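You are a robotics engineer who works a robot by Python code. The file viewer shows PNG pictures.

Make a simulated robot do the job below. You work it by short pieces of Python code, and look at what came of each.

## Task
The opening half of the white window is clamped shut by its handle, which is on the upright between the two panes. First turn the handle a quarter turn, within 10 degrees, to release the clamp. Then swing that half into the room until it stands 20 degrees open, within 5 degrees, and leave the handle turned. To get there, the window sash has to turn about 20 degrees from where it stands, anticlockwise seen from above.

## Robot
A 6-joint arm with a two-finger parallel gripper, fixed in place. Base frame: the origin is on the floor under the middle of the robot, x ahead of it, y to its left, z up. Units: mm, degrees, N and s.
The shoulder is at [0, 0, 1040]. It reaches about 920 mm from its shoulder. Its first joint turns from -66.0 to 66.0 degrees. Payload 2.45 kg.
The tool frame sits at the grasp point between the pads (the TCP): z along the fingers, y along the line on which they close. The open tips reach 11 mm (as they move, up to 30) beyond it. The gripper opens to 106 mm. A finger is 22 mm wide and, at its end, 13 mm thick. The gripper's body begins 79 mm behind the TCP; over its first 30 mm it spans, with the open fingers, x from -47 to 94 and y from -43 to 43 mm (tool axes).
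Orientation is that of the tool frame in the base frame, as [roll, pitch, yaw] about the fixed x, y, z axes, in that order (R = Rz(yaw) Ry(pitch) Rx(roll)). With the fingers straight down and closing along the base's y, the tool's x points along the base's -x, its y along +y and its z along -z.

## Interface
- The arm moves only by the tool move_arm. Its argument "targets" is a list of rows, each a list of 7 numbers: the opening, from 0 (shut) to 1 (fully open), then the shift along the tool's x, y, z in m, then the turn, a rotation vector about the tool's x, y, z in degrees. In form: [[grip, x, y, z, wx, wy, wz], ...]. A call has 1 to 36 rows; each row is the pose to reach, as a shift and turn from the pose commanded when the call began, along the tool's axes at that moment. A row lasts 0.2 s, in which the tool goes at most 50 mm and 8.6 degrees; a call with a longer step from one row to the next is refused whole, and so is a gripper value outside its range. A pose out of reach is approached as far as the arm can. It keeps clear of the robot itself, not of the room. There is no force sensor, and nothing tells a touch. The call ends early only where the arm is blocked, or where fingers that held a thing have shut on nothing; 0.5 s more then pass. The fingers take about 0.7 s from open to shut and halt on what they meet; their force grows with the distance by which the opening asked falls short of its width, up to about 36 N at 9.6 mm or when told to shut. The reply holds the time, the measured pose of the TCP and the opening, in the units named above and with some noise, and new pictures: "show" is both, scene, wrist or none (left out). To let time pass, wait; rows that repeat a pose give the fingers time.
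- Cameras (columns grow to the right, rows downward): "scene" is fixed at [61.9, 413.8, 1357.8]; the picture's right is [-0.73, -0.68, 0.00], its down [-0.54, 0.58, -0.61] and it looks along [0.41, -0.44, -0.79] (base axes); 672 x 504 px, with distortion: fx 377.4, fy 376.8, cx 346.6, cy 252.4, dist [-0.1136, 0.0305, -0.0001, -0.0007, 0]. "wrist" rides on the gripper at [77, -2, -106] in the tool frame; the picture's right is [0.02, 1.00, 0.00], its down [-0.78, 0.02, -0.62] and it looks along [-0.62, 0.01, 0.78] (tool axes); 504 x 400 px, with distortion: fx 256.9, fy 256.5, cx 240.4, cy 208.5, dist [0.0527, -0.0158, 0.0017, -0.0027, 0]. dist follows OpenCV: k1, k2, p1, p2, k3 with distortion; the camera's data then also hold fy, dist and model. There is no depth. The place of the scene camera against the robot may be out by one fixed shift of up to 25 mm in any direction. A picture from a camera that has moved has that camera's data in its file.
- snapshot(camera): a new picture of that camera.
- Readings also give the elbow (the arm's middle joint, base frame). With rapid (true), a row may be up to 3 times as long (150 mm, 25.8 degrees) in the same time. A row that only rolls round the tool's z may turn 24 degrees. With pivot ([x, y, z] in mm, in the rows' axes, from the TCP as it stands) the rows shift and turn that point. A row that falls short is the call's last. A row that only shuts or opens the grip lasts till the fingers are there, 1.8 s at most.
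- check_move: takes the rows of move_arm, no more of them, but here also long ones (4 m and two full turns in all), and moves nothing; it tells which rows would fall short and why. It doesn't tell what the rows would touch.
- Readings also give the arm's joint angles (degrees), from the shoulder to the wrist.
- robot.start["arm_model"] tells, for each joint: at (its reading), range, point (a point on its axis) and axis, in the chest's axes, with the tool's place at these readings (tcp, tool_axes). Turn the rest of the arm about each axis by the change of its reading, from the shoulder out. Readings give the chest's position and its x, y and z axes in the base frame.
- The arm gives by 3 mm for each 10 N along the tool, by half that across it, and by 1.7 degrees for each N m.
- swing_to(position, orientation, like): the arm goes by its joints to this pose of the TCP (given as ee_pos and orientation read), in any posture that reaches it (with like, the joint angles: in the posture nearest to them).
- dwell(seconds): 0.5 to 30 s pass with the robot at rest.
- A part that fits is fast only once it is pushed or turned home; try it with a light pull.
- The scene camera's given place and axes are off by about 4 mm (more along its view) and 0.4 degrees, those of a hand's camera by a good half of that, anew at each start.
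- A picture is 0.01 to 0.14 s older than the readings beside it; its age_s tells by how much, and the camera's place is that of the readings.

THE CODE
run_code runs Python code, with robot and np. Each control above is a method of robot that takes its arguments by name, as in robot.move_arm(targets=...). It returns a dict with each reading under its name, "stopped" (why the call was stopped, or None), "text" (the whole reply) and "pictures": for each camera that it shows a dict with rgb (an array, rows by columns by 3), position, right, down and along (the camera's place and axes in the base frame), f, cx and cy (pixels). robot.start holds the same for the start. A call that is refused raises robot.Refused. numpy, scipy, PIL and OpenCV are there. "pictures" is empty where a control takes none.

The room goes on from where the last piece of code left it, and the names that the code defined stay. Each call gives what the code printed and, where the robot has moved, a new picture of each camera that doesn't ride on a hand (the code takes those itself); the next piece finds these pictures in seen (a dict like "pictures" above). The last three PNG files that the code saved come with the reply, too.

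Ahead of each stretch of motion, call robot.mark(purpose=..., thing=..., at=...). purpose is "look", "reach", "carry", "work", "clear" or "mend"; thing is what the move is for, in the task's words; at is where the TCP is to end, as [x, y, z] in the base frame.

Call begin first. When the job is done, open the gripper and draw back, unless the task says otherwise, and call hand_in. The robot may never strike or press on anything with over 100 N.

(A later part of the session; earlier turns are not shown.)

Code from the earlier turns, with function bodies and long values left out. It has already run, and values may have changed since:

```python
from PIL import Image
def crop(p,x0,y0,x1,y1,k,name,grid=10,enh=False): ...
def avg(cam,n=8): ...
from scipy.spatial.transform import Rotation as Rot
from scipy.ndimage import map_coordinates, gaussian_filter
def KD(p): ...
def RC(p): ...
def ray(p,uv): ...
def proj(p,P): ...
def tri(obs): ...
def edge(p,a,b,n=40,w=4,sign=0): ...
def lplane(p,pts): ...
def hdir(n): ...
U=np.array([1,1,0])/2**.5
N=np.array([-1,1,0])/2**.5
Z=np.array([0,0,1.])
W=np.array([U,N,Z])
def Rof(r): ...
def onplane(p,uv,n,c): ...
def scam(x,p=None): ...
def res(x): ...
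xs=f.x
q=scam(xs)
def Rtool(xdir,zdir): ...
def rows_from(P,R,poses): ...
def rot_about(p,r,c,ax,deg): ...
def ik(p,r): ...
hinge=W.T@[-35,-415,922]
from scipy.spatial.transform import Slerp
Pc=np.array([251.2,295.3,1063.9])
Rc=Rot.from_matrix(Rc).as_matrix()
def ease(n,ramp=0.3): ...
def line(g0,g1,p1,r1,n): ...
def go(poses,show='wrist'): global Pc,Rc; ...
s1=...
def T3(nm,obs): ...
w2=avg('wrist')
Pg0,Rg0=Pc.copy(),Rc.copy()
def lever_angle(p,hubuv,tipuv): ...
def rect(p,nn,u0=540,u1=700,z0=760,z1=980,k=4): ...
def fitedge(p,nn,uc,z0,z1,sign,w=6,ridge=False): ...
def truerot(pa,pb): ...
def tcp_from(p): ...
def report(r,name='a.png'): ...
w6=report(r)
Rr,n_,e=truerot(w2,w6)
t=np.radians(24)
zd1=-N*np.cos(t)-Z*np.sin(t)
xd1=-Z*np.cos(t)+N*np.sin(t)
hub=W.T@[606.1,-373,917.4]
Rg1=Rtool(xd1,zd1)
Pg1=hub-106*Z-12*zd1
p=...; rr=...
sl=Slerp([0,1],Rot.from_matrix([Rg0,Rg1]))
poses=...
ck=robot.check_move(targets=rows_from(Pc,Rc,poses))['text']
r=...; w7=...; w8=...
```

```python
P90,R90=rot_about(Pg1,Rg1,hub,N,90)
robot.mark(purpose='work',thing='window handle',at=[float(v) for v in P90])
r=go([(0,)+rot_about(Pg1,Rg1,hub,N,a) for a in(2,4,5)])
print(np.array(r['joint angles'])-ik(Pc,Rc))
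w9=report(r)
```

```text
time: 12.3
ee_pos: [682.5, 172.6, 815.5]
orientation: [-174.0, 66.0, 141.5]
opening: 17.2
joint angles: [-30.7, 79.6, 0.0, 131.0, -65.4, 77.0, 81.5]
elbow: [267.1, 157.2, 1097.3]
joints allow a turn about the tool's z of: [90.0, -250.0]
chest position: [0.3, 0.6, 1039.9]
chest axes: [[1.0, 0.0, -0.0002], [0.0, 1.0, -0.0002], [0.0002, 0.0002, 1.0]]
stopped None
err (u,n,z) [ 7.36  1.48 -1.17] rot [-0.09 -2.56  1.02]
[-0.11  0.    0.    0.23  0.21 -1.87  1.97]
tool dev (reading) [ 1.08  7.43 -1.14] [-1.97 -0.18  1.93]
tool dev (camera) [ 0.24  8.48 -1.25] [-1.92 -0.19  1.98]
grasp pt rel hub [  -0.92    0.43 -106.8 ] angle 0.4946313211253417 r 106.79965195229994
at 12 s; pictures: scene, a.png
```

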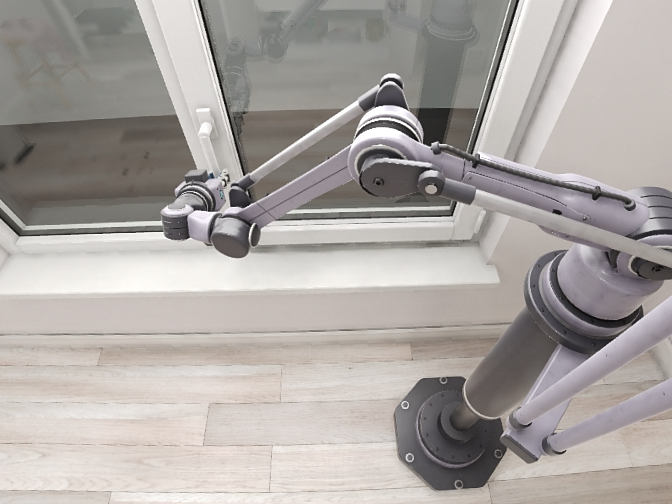

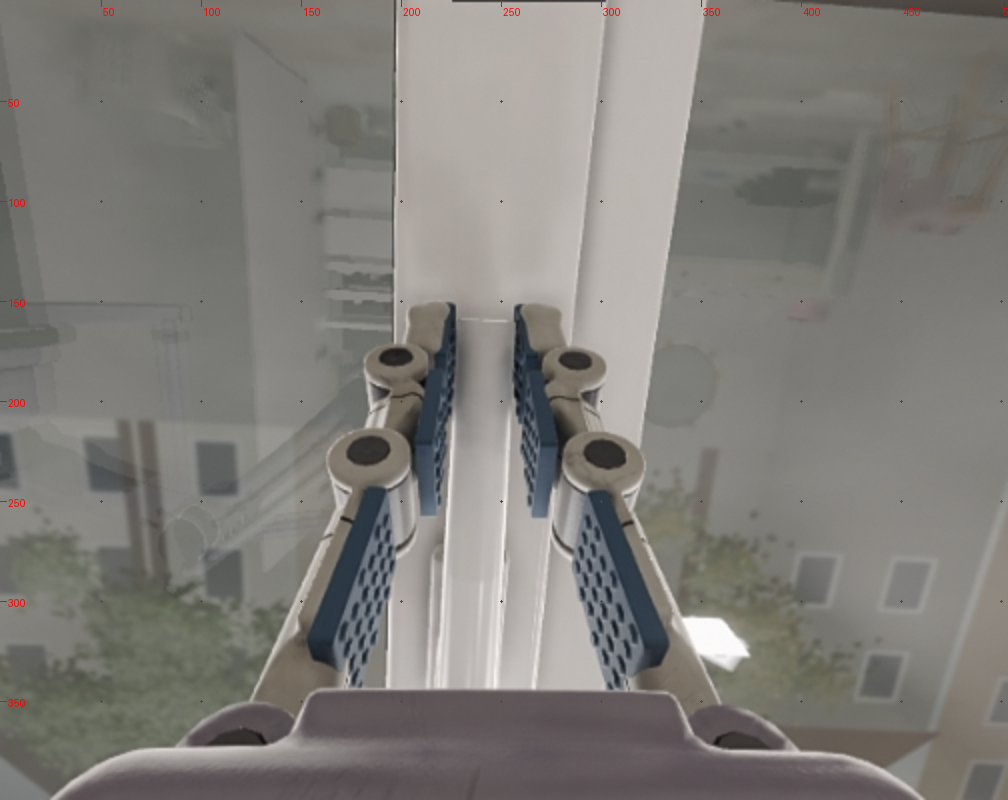

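```python
def rel(p):
    # lateral place of lever against the stile edge and mullion edge, all at z=860
    def at(f,z): return f[1]+np.tan(np.radians(f[0]))*(z-917.5)
    a1=fitedge(p,-415,574,735,790,1,8); a2=fitedge(p,-415,574,885,950,1,8); m=fitedge(p,-430,675,735,790,-1,10)
    l1=fitedge(p,-368,597,850,885,1,3,True); l2=fitedge(p,-368,614,850,885,1,3,True)
    st=at(a1,762)+(at(a2,917)-at(a1,762))*(867-762)/155
    print('stile',round(at(a1,762),2),round(at(a2,917),2),'mull',round(at(m,762),2),'lever',l1,l2,'rel',round((at(l1,867)+at(l2,867))/2-st,2))
for p in(w7,w8,w9): rel(p)
ims=[np.clip((rect(p,-368,555,665,k=4,z0=740,z1=920).astype(float)-110)/135,0,1)*255 for p in(w7,w8,w9)]
Image.fromarray(np.hstack(ims).astype(np.uint8)).save('a.png')
s9=avg('scene')
ims=[np.array(Image.fromarray(np.clip((p['rgb'][100:185,185:235].astype(float)-150)/105*255,0,255).astype(np.uint8)).resize((500,850),Image.BICUBIC)) for p in(s1,s9)]
Image.fromarray(np.hstack(ims)).save('b.png')
```

```text
stile 575.68 575.68 mull 674.3 lever (-0.43, 598.46, 0.03) (0.74, 615.68, 0.04) rel 31.25
stile 575.89 575.71 mull 673.42 lever (-0.78, 598.18, 0.05) (0.7, 615.44, 0.04) rel 31.08
stile 575.35 575.79 mull 673.25 lever (-0.1, 598.15, 0.03) (0.99, 615.47, 0.04) rel 30.77
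at 12 s; pictures: a.png, b.png
```

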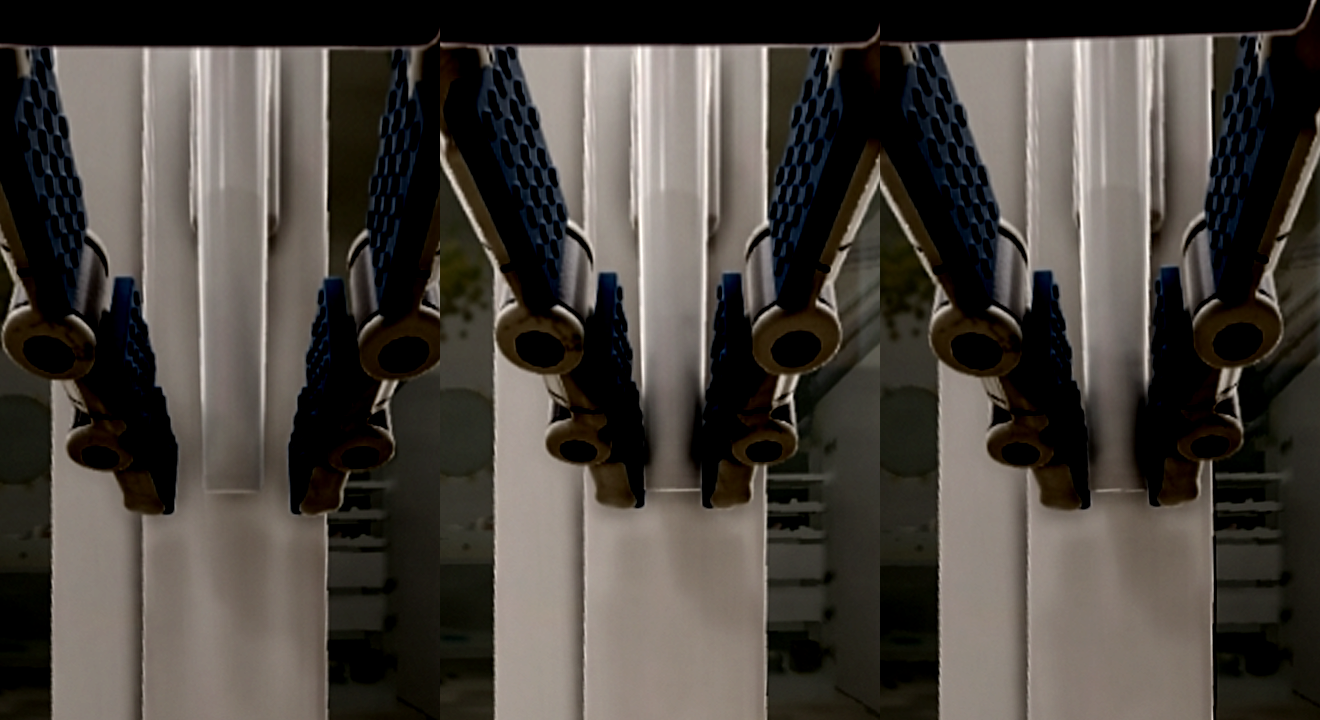

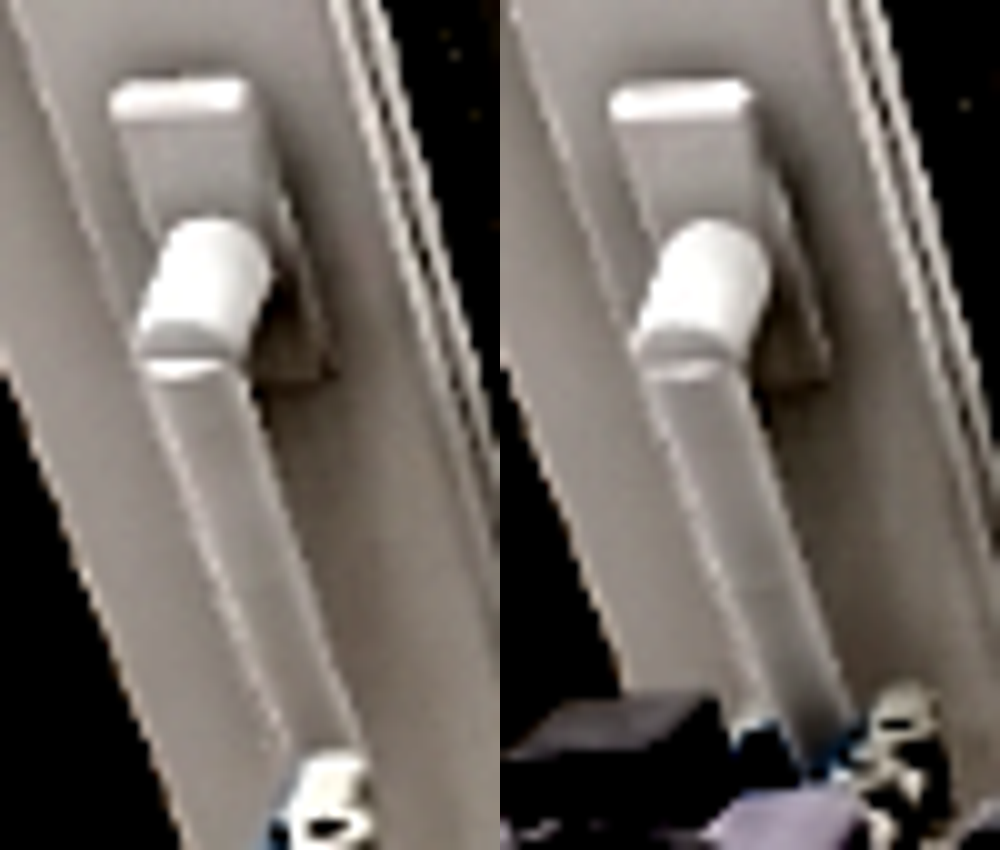

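```python
r=go([(0,)+rot_about(Pg1,Rg1,hub,N,a) for a in(6.3,7)])
print(np.array(r['joint angles'])-ik(Pc,Rc))
w10=report(r); rel(w10)
```

```text
time: 13.0
ee_pos: [680.1, 169.5, 815.8]
orientation: [-169.4, 65.6, 145.6]
opening: 17.2
joint angles: [-30.7, 79.6, 0.0, 131.0, -65.5, 77.9, 79.8]
elbow: [267.1, 157.2, 1097.3]
joints allow a turn about the tool's z of: [90.0, -250.0]
chest position: [0.3, 0.6, 1039.9]
chest axes: [[1.0, 0.0, -0.0003], [0.0, 1.0, -0.0002], [0.0003, 0.0002, 1.0]]
stopped None
err (u,n,z) [ 6.98  0.99 -1.23] rot [ 0.05 -2.64  0.92]
[-0.12  0.06  0.    0.15  0.27 -1.76  2.07]
tool dev (reading) [ 0.74  7.08 -0.75] [-1.92 -0.06  2.04]
tool dev (camera) [-1.08  8.59 -0.1 ] [-1.87 -0.14  2.04]
grasp pt rel hub [  -4.72   -0.6  -106.26] angle 2.5459174868588677 r 106.36520395030297
stile 575.62 575.84 mull 672.78 lever (1.89, 598.27, 0.03) (2.91, 615.35, 0.04) rel 28.92
at 13 s; pictures: scene, a.png
```

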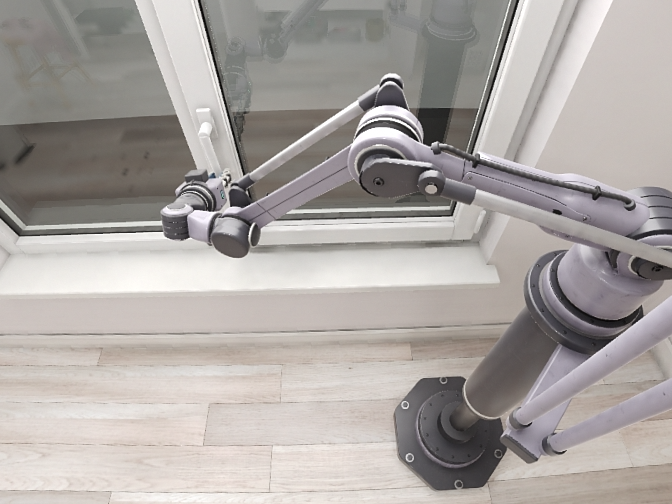

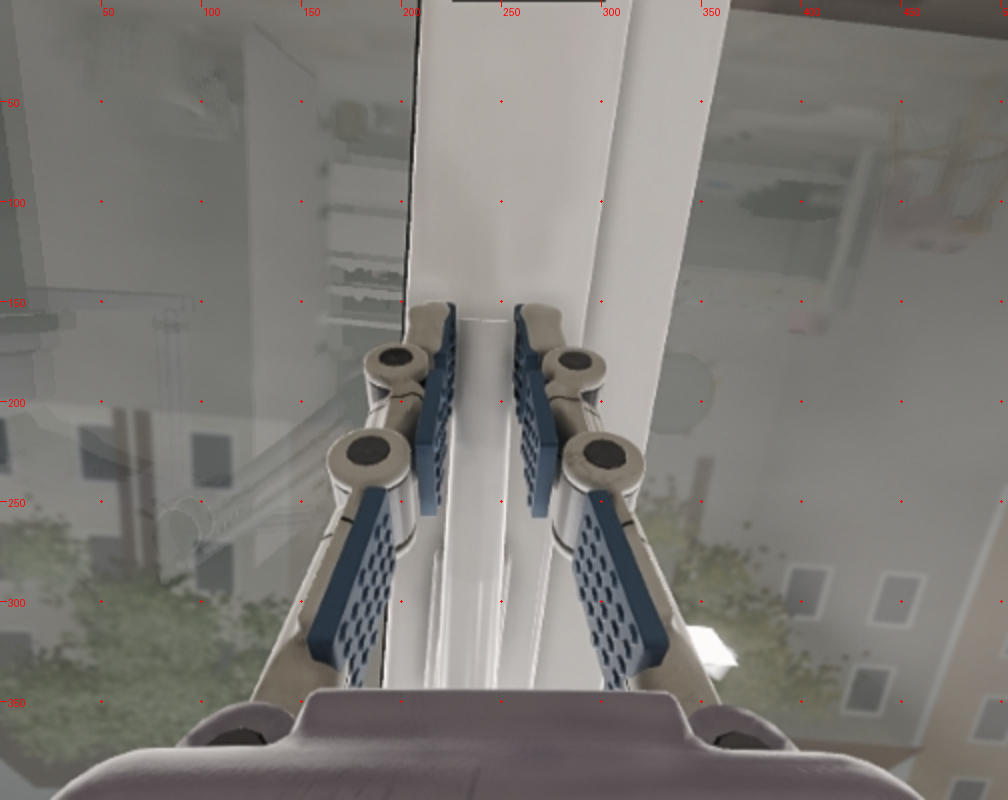

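```python
def turn(a0,a1,n):
    r=go([(0,)+rot_about(Pg1,Rg1,hub,N,a0+(a1-a0)*f) for f in ease(n,0.2)])
    print(np.array(r['joint angles'])-ik(Pc,Rc)); return r
r=turn(7,25,7); w11=report(r)
dev=Rc.T@(np.array(r['ee_pos'])-Pc)
if r['stopped'] is None and abs(dev[1])<9 and abs(dev[0])<3:
    r=turn(25,86,16); w12=report(r,'b.png')
```

```text
time: 14.8
ee_pos: [659.5, 147.5, 822.4]
orientation: [-134.7, 57.3, 176.6]
opening: 17.2
joint angles: [-30.6, 79.0, 0.0, 131.7, -67.5, 84.7, 63.3]
elbow: [263.2, 157.9, 1099.2]
joints allow a turn about the tool's z of: [110.0, -230.0]
chest position: [0.4, 0.6, 1039.9]
chest axes: [[1.0, 0.0, -0.0003], [0.0, 1.0, -0.0002], [0.0003, 0.0002, 1.0]]
stopped None
err (u,n,z) [ 7.27 -0.   -3.35] rot [ 0.3  -2.42  1.1 ]
[-0.09  0.05  0.    0.22  0.83 -1.74  1.75]
tool dev (reading) [-0.03  8.01 -0.01] [-2.01 -0.19  1.75]
tool dev (camera) [ 0.11  9.18 -2.79] [-1.92 -0.2   1.68]
grasp pt rel hub [-36.54   0.37 -99.73] angle 20.12353882508158 r 106.20943178280565
time: 18.3
ee_pos: [611.5, 100.5, 907.2]
orientation: [-93.1, 4.3, -159.4]
opening: 16.5
joint angles: [-30.3, 76.4, 0.0, 132.2, -86.8, 99.5, 4.8]
elbow: [264.4, 152.7, 1112.1]
joints allow a turn about the tool's z of: [160.0, -170.0]
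chest position: [0.3, 0.4, 1039.9]
chest axes: [[1.0, 0.0, -0.0003], [0.0, 1.0, 0.0], [0.0003, 0.0, 1.0]]
stopped None
err (u,n,z) [-1.77  0.71 -3.15] rot [ 1.07 -1.19 -0.25]
[ 0.09 -0.51  0.   -0.11  1.55  0.16  0.88]
tool dev (reading) [2.1  3.02 0.16] [-1.45  0.32  0.66]
tool dev (camera) [1.47 2.02 0.91] [-1.47  0.25  0.64]
grasp pt rel hub [-107.84   -0.65  -10.4 ] angle 84.49153771963697 r 108.34173426112417
at 18 s; pictures: scene, a.png, b.png
```

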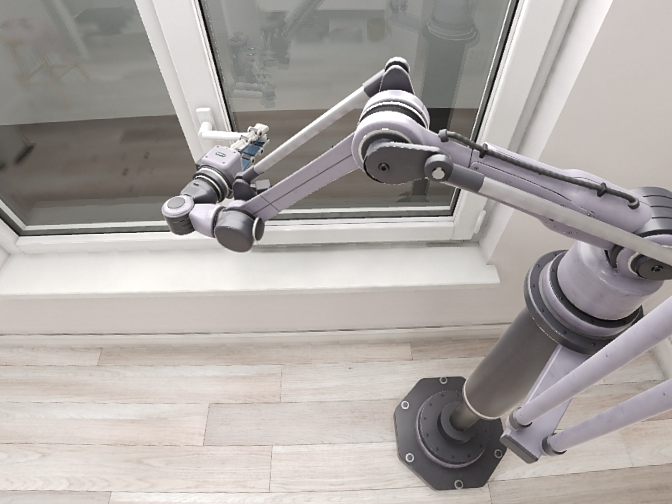

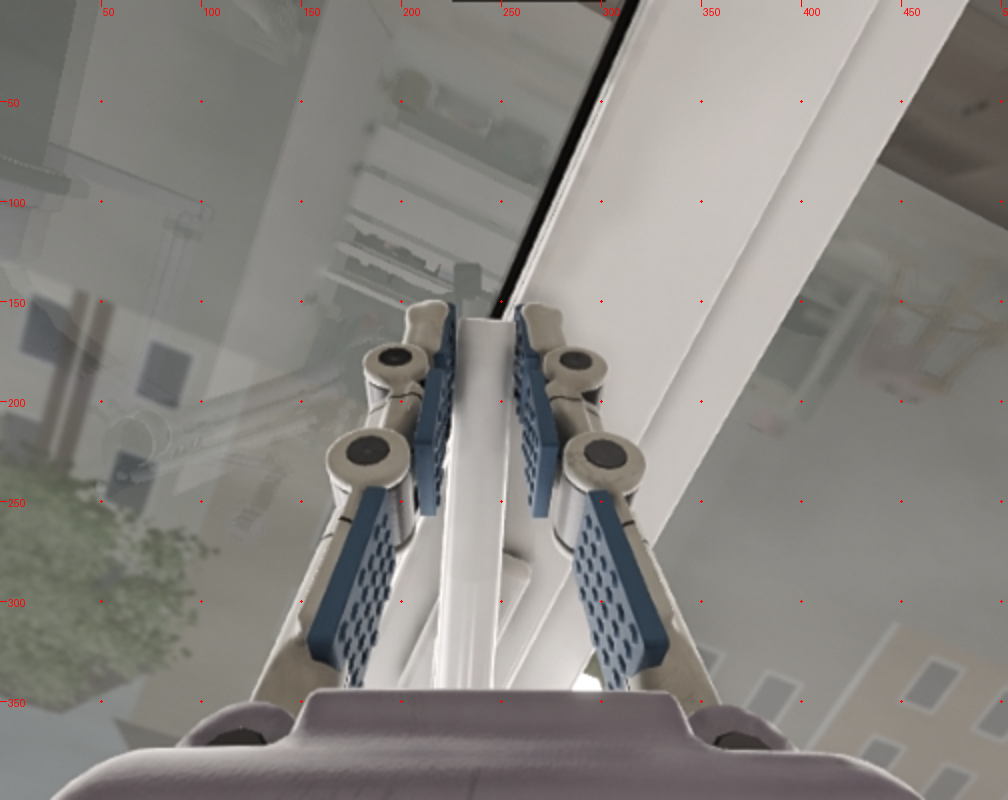

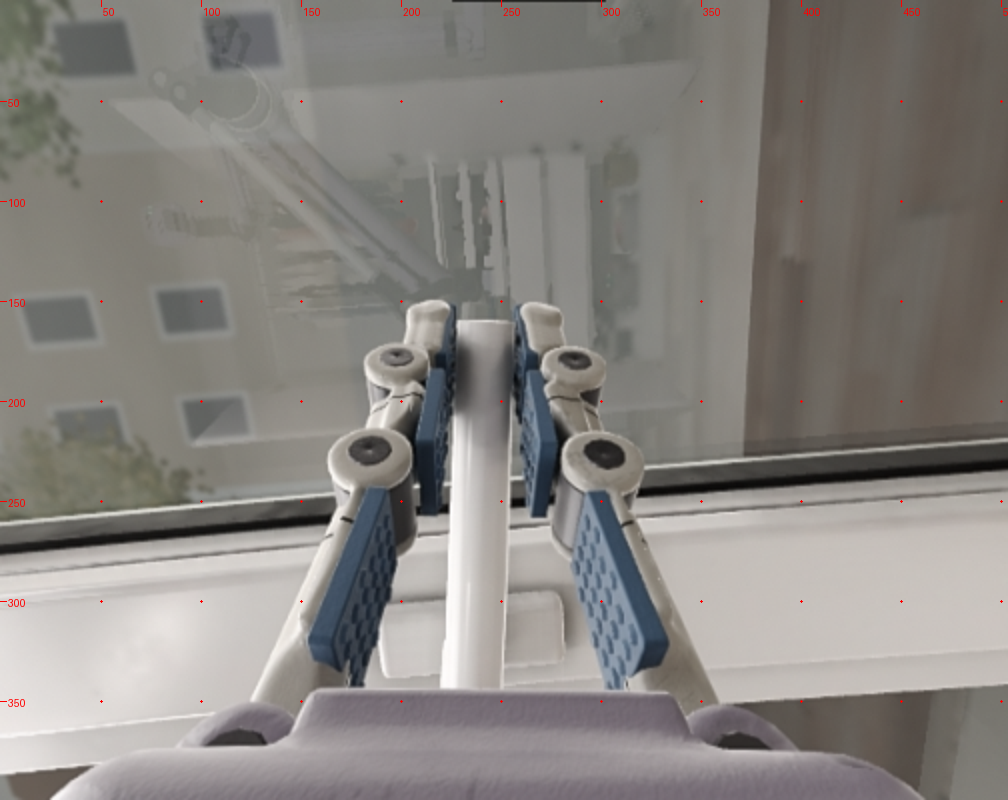

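```python
def lever_level(p,M=np.eye(3),c=np.zeros(3),zc=(0,0),ur=(535,590)):
    g=gaussian_filter(p['rgb'].astype(float).mean(2),0.6); res_=[]
    for off in(-8.5,8.5):
        out=[]
        for u in np.linspace(*ur,40):
            z0=917.5+off+np.interp(u,[500,606],zc); zs=np.arange(z0-3.5,z0+3.5,0.05)
            Pw=(np.c_[np.full_like(zs,u),np.full_like(zs,-368),zs]@W-c)@M.T+c
            uv=proj(p,Pw); v=map_coordinates(g,[uv[:,1],uv[:,0]],order=3); out.append((u,zs[np.argmax(-np.sign(off)*np.gradient(v))]))
        o=np.array(out)
        for i in range(4):
            cc=np.polyfit(o[:,0]-606,o[:,1],1); e=o[:,1]-np.polyval(cc,o[:,0]-606); o=o[np.abs(e)<=1.8*e.std()+1e-6]
        res_.append((90-np.degrees(np.arctan(cc[0])),cc[1],e.std()))
    return np.array(res_),np.mean(res_,0)
print(lever_level(w12,zc=(-10,0)))
s12=avg('scene')
q1=scam(xs,s1); q12=scam(xs,s12)
for nn in(-404,-412,-420): print(nn,W@onplane(q,(482.7,211.5),N,nn),W@onplane(q,(470.5,238.7),N,nn),W@onplane(q,(203,107.3),N,nn))
Image.fromarray(np.clip((rect(q12,-368,470,680,860,980,4).astype(float)-110)/145*255,0,255).astype(np.uint8)).save('a.png')
crop(s12,455,195,505,255,16,'b.png',enh=(80,230))
```

```text
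(array([[ 84.48, 909.2 ,   0.1 ],
       [ 82.46, 928.69,   0.14]]), array([ 83.47, 918.94,   0.12]))
-404 [ -27.25 -404.    640.69] [ -23.81 -404.    528.68] [ 601.98 -404.    956.88]
-412 [ -31.86 -412.    632.06] [ -28.39 -412.    518.68] [ 605.06 -412.    952.11]
-420 [ -36.48 -420.    623.43] [ -32.96 -420.    508.68] [ 608.13 -420.    947.35]
at 18 s; pictures: a.png, b.png
```

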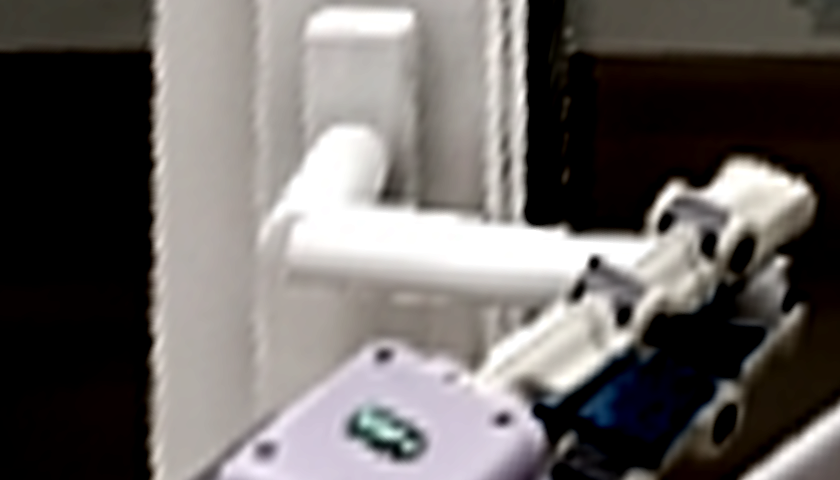

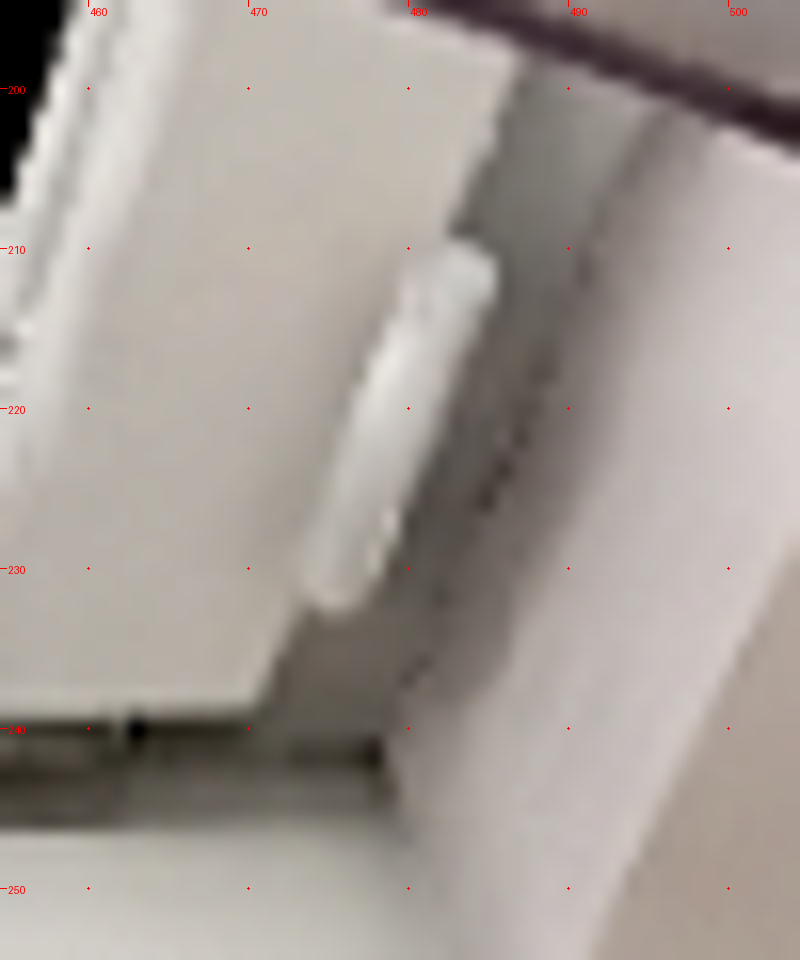

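```python
hinge=W.T@[-30,-409,917.4]
def pose(a,b,du=-1.2):
    p,rr=rot_about(Pg1,Rg1,hub,N,a); return rot_about(p+du*U,rr,hinge,Z,b)
r=go([(0,)+pose(88,0,-0.4),(0,)+pose(90.5,0,-0.9),(0,)+pose(92,0)])
w13=report(r); lv=lever_level(w13); print(lv)
if r['stopped'] is None and abs(lv[1][0]-90)<3:
    robot.mark(purpose='work',thing='window sash',at=[float(v) for v in pose(90.5,20)[0]])
    r=go([(0,)+pose(91.2,0.3),(0,)+pose(90.7,0.8),(0,)+pose(90.5,1.3)])
    w14=report(r,'b.png')
```

```text
time: 19.1
ee_pos: [612.2, 98.9, 917.4]
orientation: [-90.7, -1.3, -159.3]
opening: 16.5
joint angles: [-30.3, 76.2, 0.0, 132.1, -89.3, 99.6, -1.1]
elbow: [264.4, 152.7, 1112.1]
joints allow a turn about the tool's z of: [170.0, -170.0]
chest position: [0.4, 0.4, 1039.9]
chest axes: [[1.0, 0.0, -0.0003], [0.0, 1.0, 0.0], [0.0003, 0.0, 1.0]]
stopped None
err (u,n,z) [-1.02 -0.92 -3.53] rot [ 1.17 -1.1  -0.33]
tool dev (reading) [0.44 3.56 1.2 ] [-1.52  0.29  0.53]
tool dev (camera) [-0.6   1.95  1.04] [-1.43  0.18  0.72]
grasp pt rel hub [-108.07   -1.95    0.65] angle 90.34358798042496 r 108.07158997226081
(array([[ 90.38, 909.46,   0.08],
       [ 88.92, 928.17,   0.11]]), array([ 89.65, 918.81,   0.1 ]))
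time: 20.0
ee_pos: [602.3, 108.7, 918.0]
orientation: [-90.7, -0.7, -157.9]
opening: 16.5
joint angles: [-31.5, 74.7, 0.0, 134.4, -89.3, 99.5, -0.6]
elbow: [258.0, 153.8, 1121.9]
joints allow a turn about the tool's z of: [170.0, -170.0]
chest position: [0.3, 0.4, 1039.9]
chest axes: [[1.0, 0.0, -0.0002], [0.0, 1.0, 0.0], [0.0002, 0.0, 1.0]]
stopped None
err (u,n,z) [ 0.17  0.91 -0.28] rot [ 0.93 -0.13 -0.21]
tool dev (reading) [ 0.19  0.28 -0.91] [-0.91  0.2  -0.24]
tool dev (camera) [-0.37 -0.13  0.38] [-0.75  0.17 -0.27]
grasp pt rel hub [-108.39   11.29    0.68] angle 90.36032810782875 r 108.38715545674535
at 20 s; pictures: scene, a.png, b.png
```

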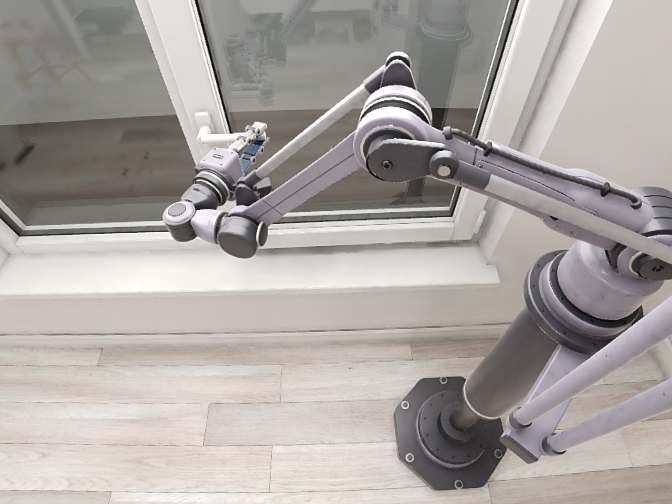

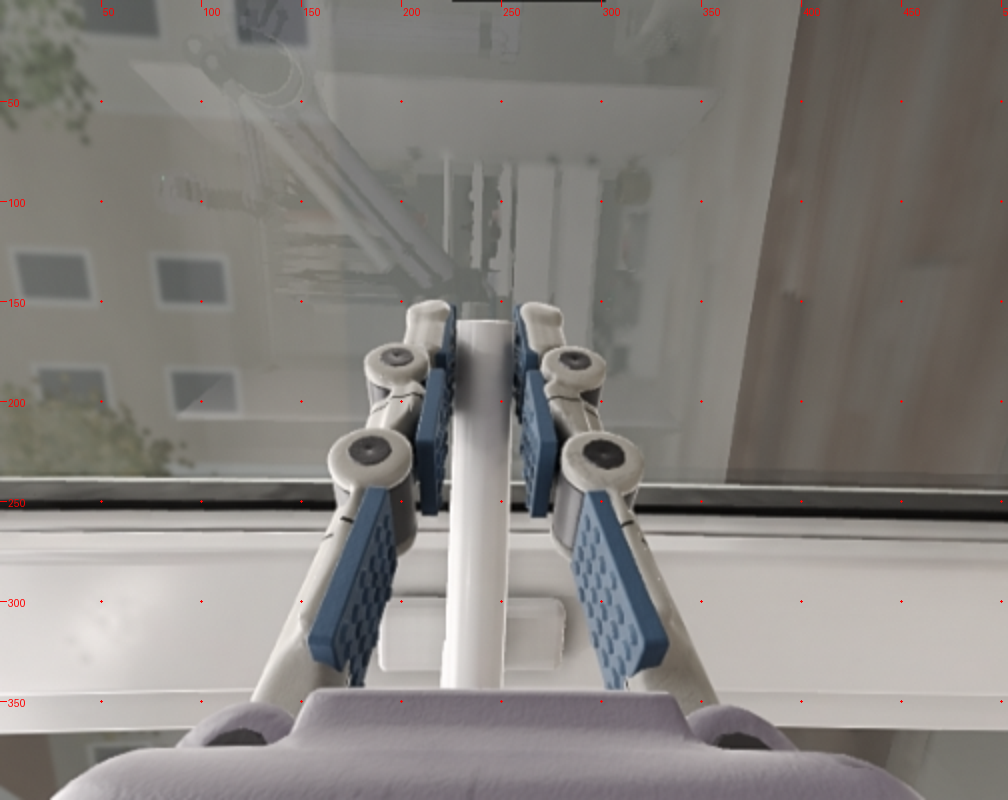

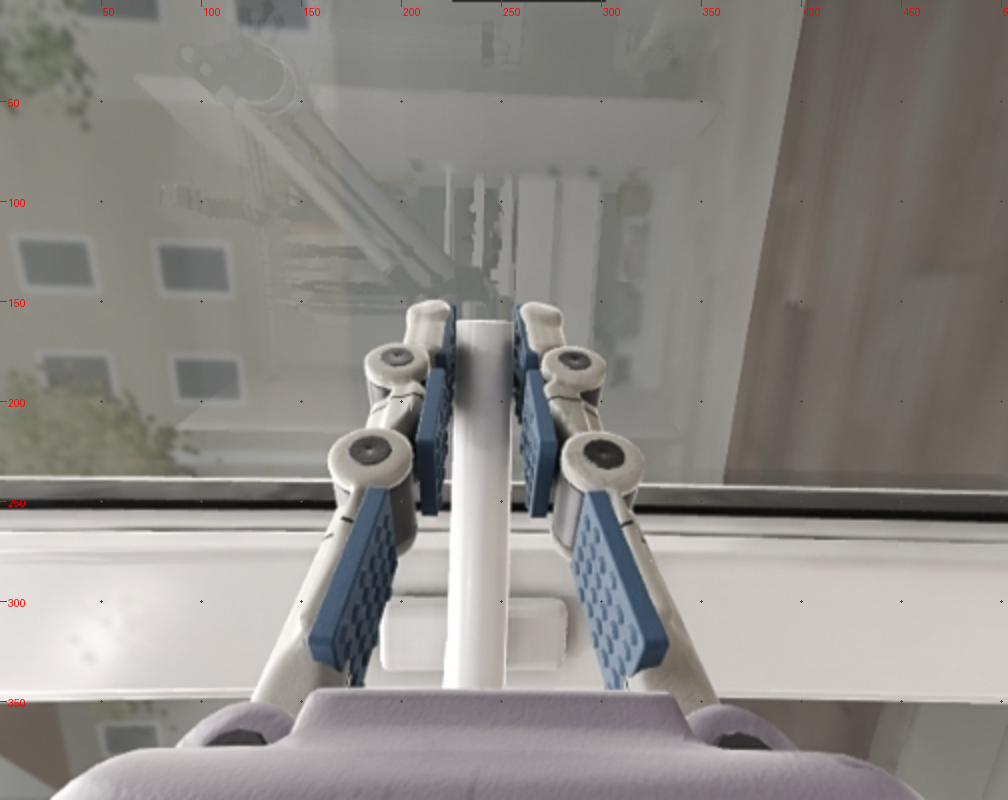

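```python
poses=[(0,)+pose(90.5,1.3+18.7*f) for f in ease(14,0.3)]
ck=robot.check_move(targets=rows_from(Pc,Rc,poses))['text']; print(ck)
if 'every row' in ck:
    r=go(poses); w15=report(r); s15=avg('scene')
    crop(s15,130,0,560,340,3,'b.png',grid=20)
```

```text
every row is in reach
time: 23.1
ee_pos: [451.4, 191.0, 917.8]
orientation: [-90.3, -0.3, -139.2]
opening: 16.5
joint angles: [-50.0, 61.4, 0.0, 159.9, -89.8, 99.2, -0.2]
elbow: [173.2, 210.2, 1190.0]
joints allow a turn about the tool's z of: [170.0, -170.0]
chest position: [0.2, 0.3, 1039.9]
chest axes: [[1.0, 0.0, -0.0001], [0.0, 1.0, 0.0001], [0.0001, -0.0001, 1.0]]
stopped None
err (u,n,z) [-1.29 -1.83 -0.48] rot [ 0.49 -0.19 -0.2 ]
tool dev (reading) [1.15 0.5  1.91] [-0.5   0.2   0.16]
tool dev (camera) [-1.09 -0.2   3.06] [-0.43  0.18  0.23]
grasp pt rel hub [-151.72  175.26    0.69] angle 90.26154134120524 r 151.72278592996426
at 23 s; pictures: scene, a.png, b.png
```

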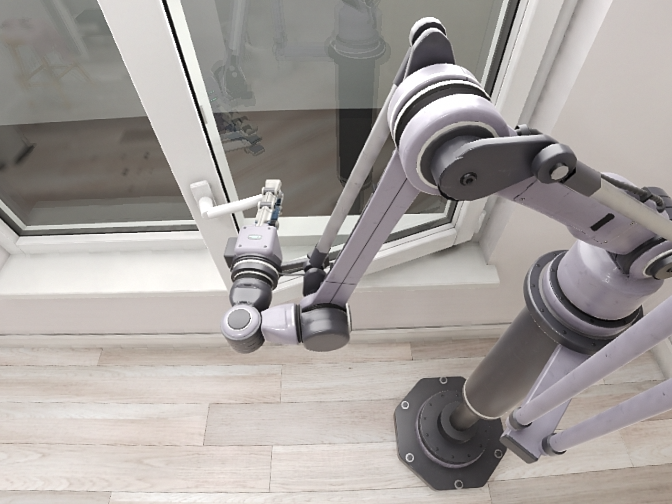

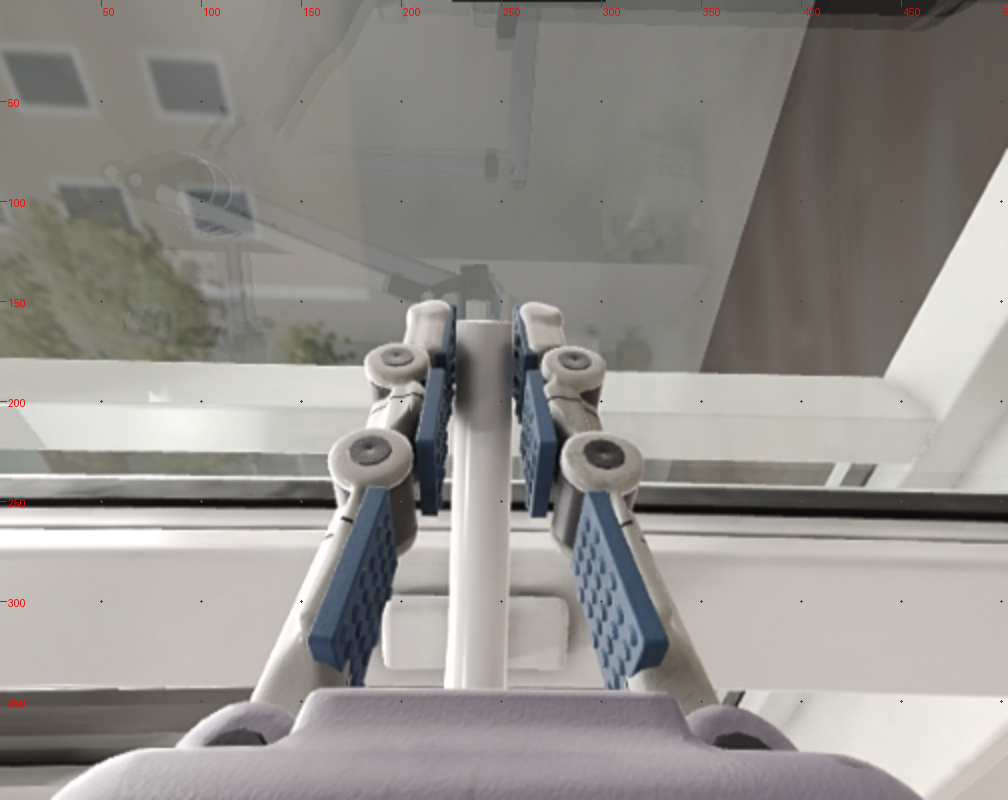

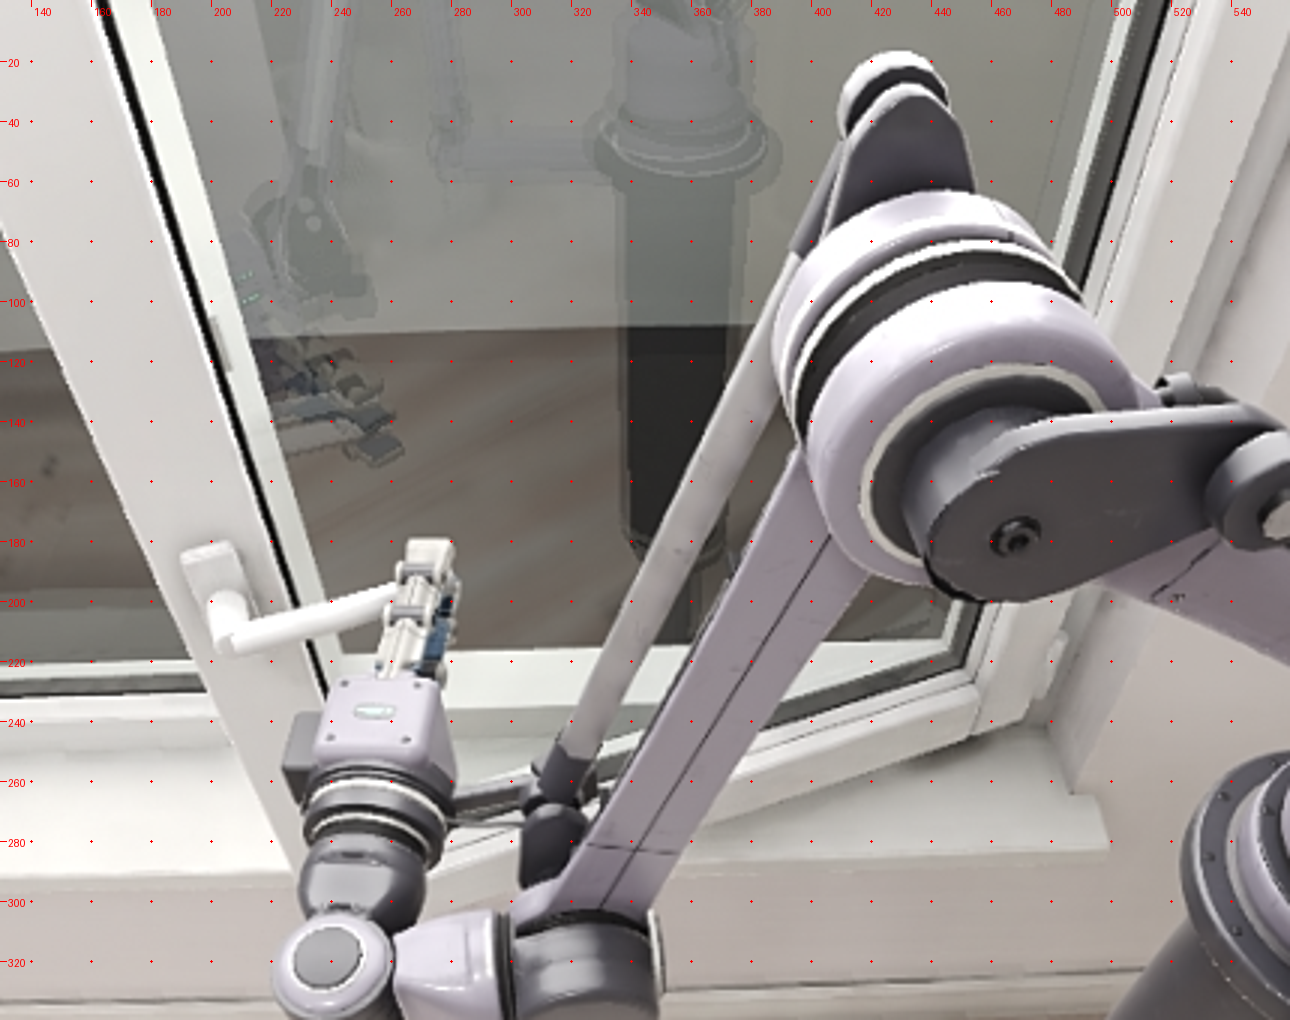

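```python
def sash_angle(p):
    out=[]
    for a,b,sg in[((388,242),(448,222),1),((372,269.5),(445,247.5),-1)]:
        pts=edge(p,a,b,sign=sg,w=3); n_,e=lplane(p,pts); out.append((hdir(n_)-44.92,e))
    return np.array(out)
sa=sash_angle(s15); print(sa)
Pb=Pc-75*Rc[:,2]
poses=[(0.4,Pc,Rc)]+line(0.4,1.0,Pb,Rc,6)
ck=robot.check_move(targets=rows_from(Pc,Rc,poses))['text']; print(ck,ik(Pb,Rc))
if 'every row' in ck and abs(sa[0,0]-20)<2:
    robot.mark(purpose='clear',thing='window handle',at=[float(v) for v in Pb])
    r=go(poses); w16=report(r); s16=avg('scene')
    print(sash_angle(s16))
    print(lever_level(w16,Rot.from_euler('z',19.8,degrees=True).as_matrix(),hinge,ur=(510,590)))
    crop(s16,130,100,560,400,3,'b.png',grid=20)
```

```text
[[19.84  0.06]
 [19.63  0.06]]
every row is in reach [-58.9   62.91   0.   156.87 -90.21 107.9   -0.52]
time: 25.4
ee_pos: [402.1, 248.6, 917.9]
orientation: [-89.6, -0.3, -139.0]
opening: 106.3
joint angles: [-58.9, 63.1, 0.0, 157.0, -90.5, 107.9, -0.4]
elbow: [144.8, 237.9, 1180.0]
joints allow a turn about the tool's z of: [170.0, -170.0]
chest position: [0.1, 0.4, 1039.9]
chest axes: [[1.0, 0.0, 0.0], [0.0, 1.0, 0.0], [0.0, 0.0, 1.0]]
stopped None
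err (u,n,z) [-0.65 -1.05 -0.12] rot [-0.21 -0.14  0.  ]
tool dev (reading) [0.57 0.12 1.1 ] [0.2  0.   0.16]
tool dev (camera) [-0.2   0.36  0.03] [ 0.26 -0.05  0.07]
grasp pt rel hub [-146.46  252.      0.48] angle 90.1881705655236 r 146.45941396825864
[[19.05  2.13]
 [19.75  0.44]]
(array([[ 90.87, 908.06,   0.27],
       [ 89.13, 927.41,   0.1 ]]), array([ 90.  , 917.74,   0.19]))
at 25 s; pictures: scene, a.png, b.png
```

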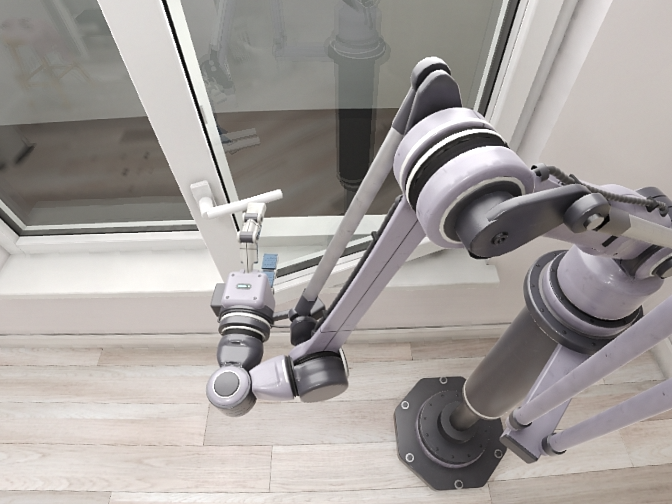

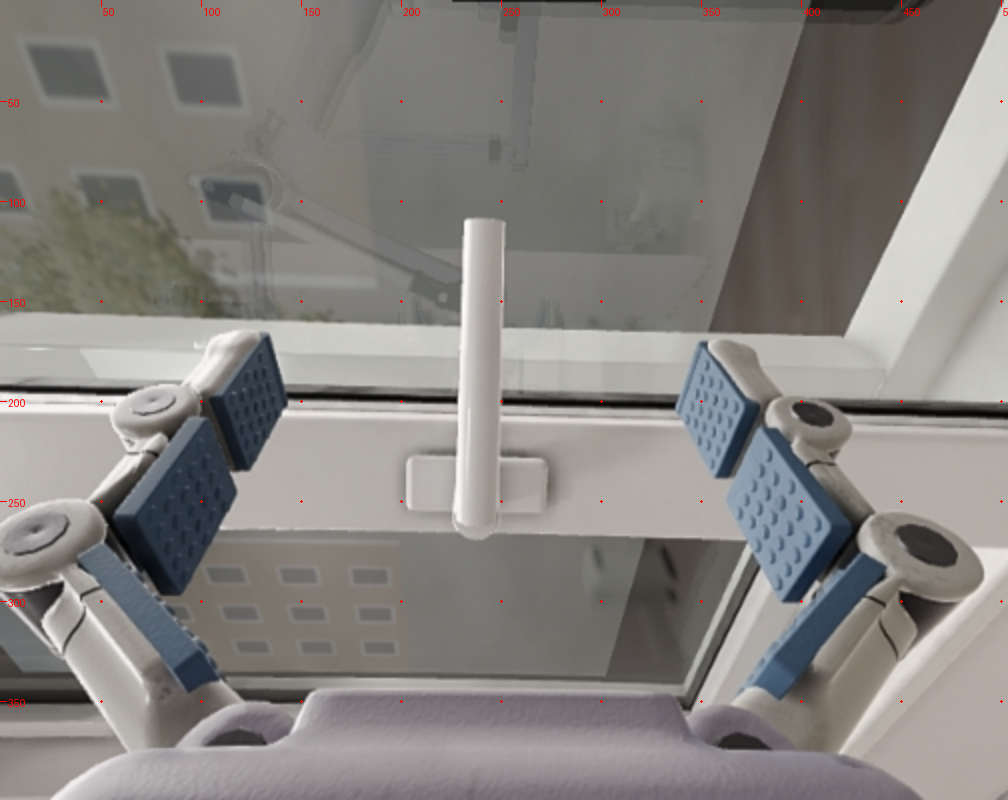

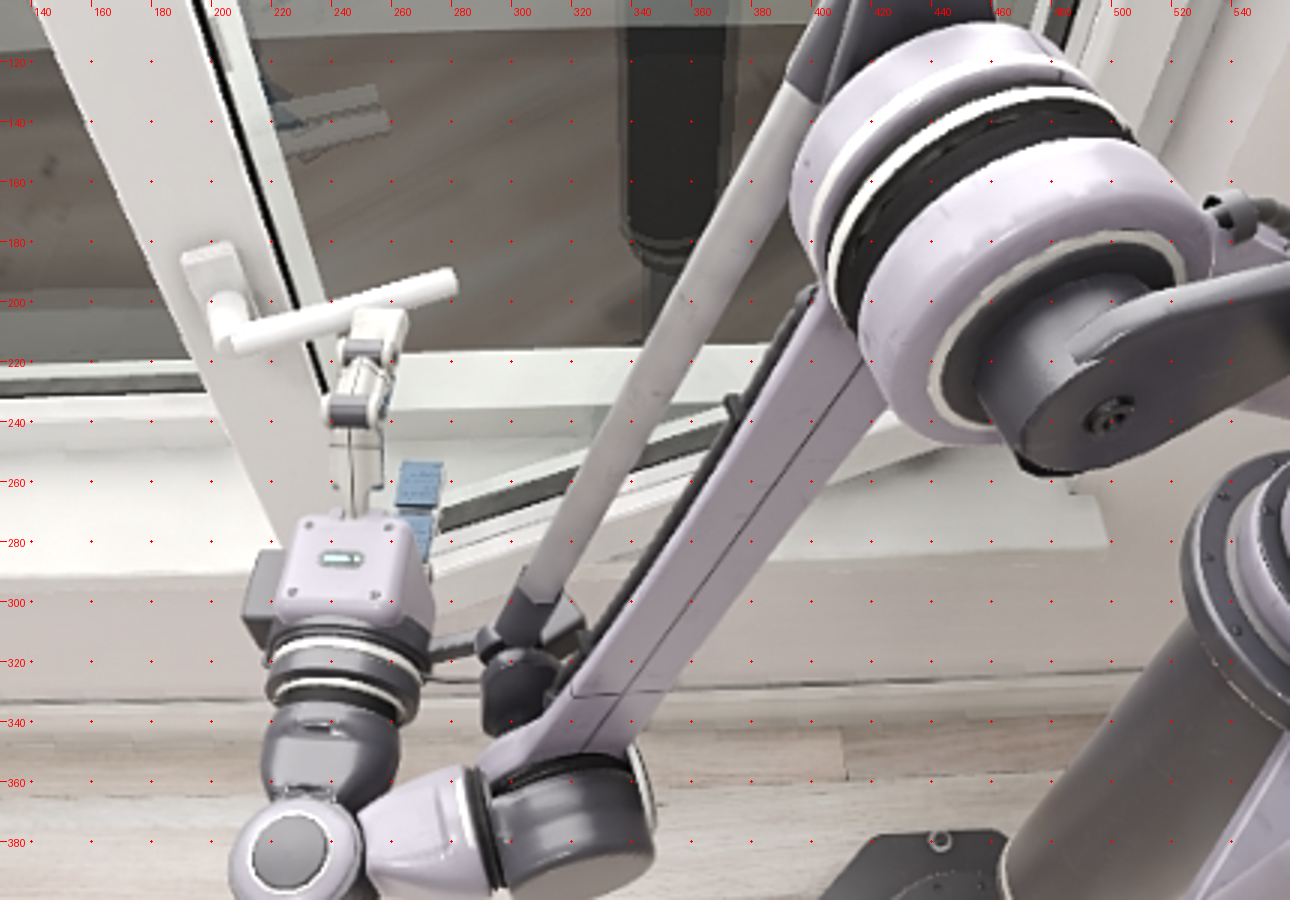

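Request:
hand_in()

```text
Handed in.
```

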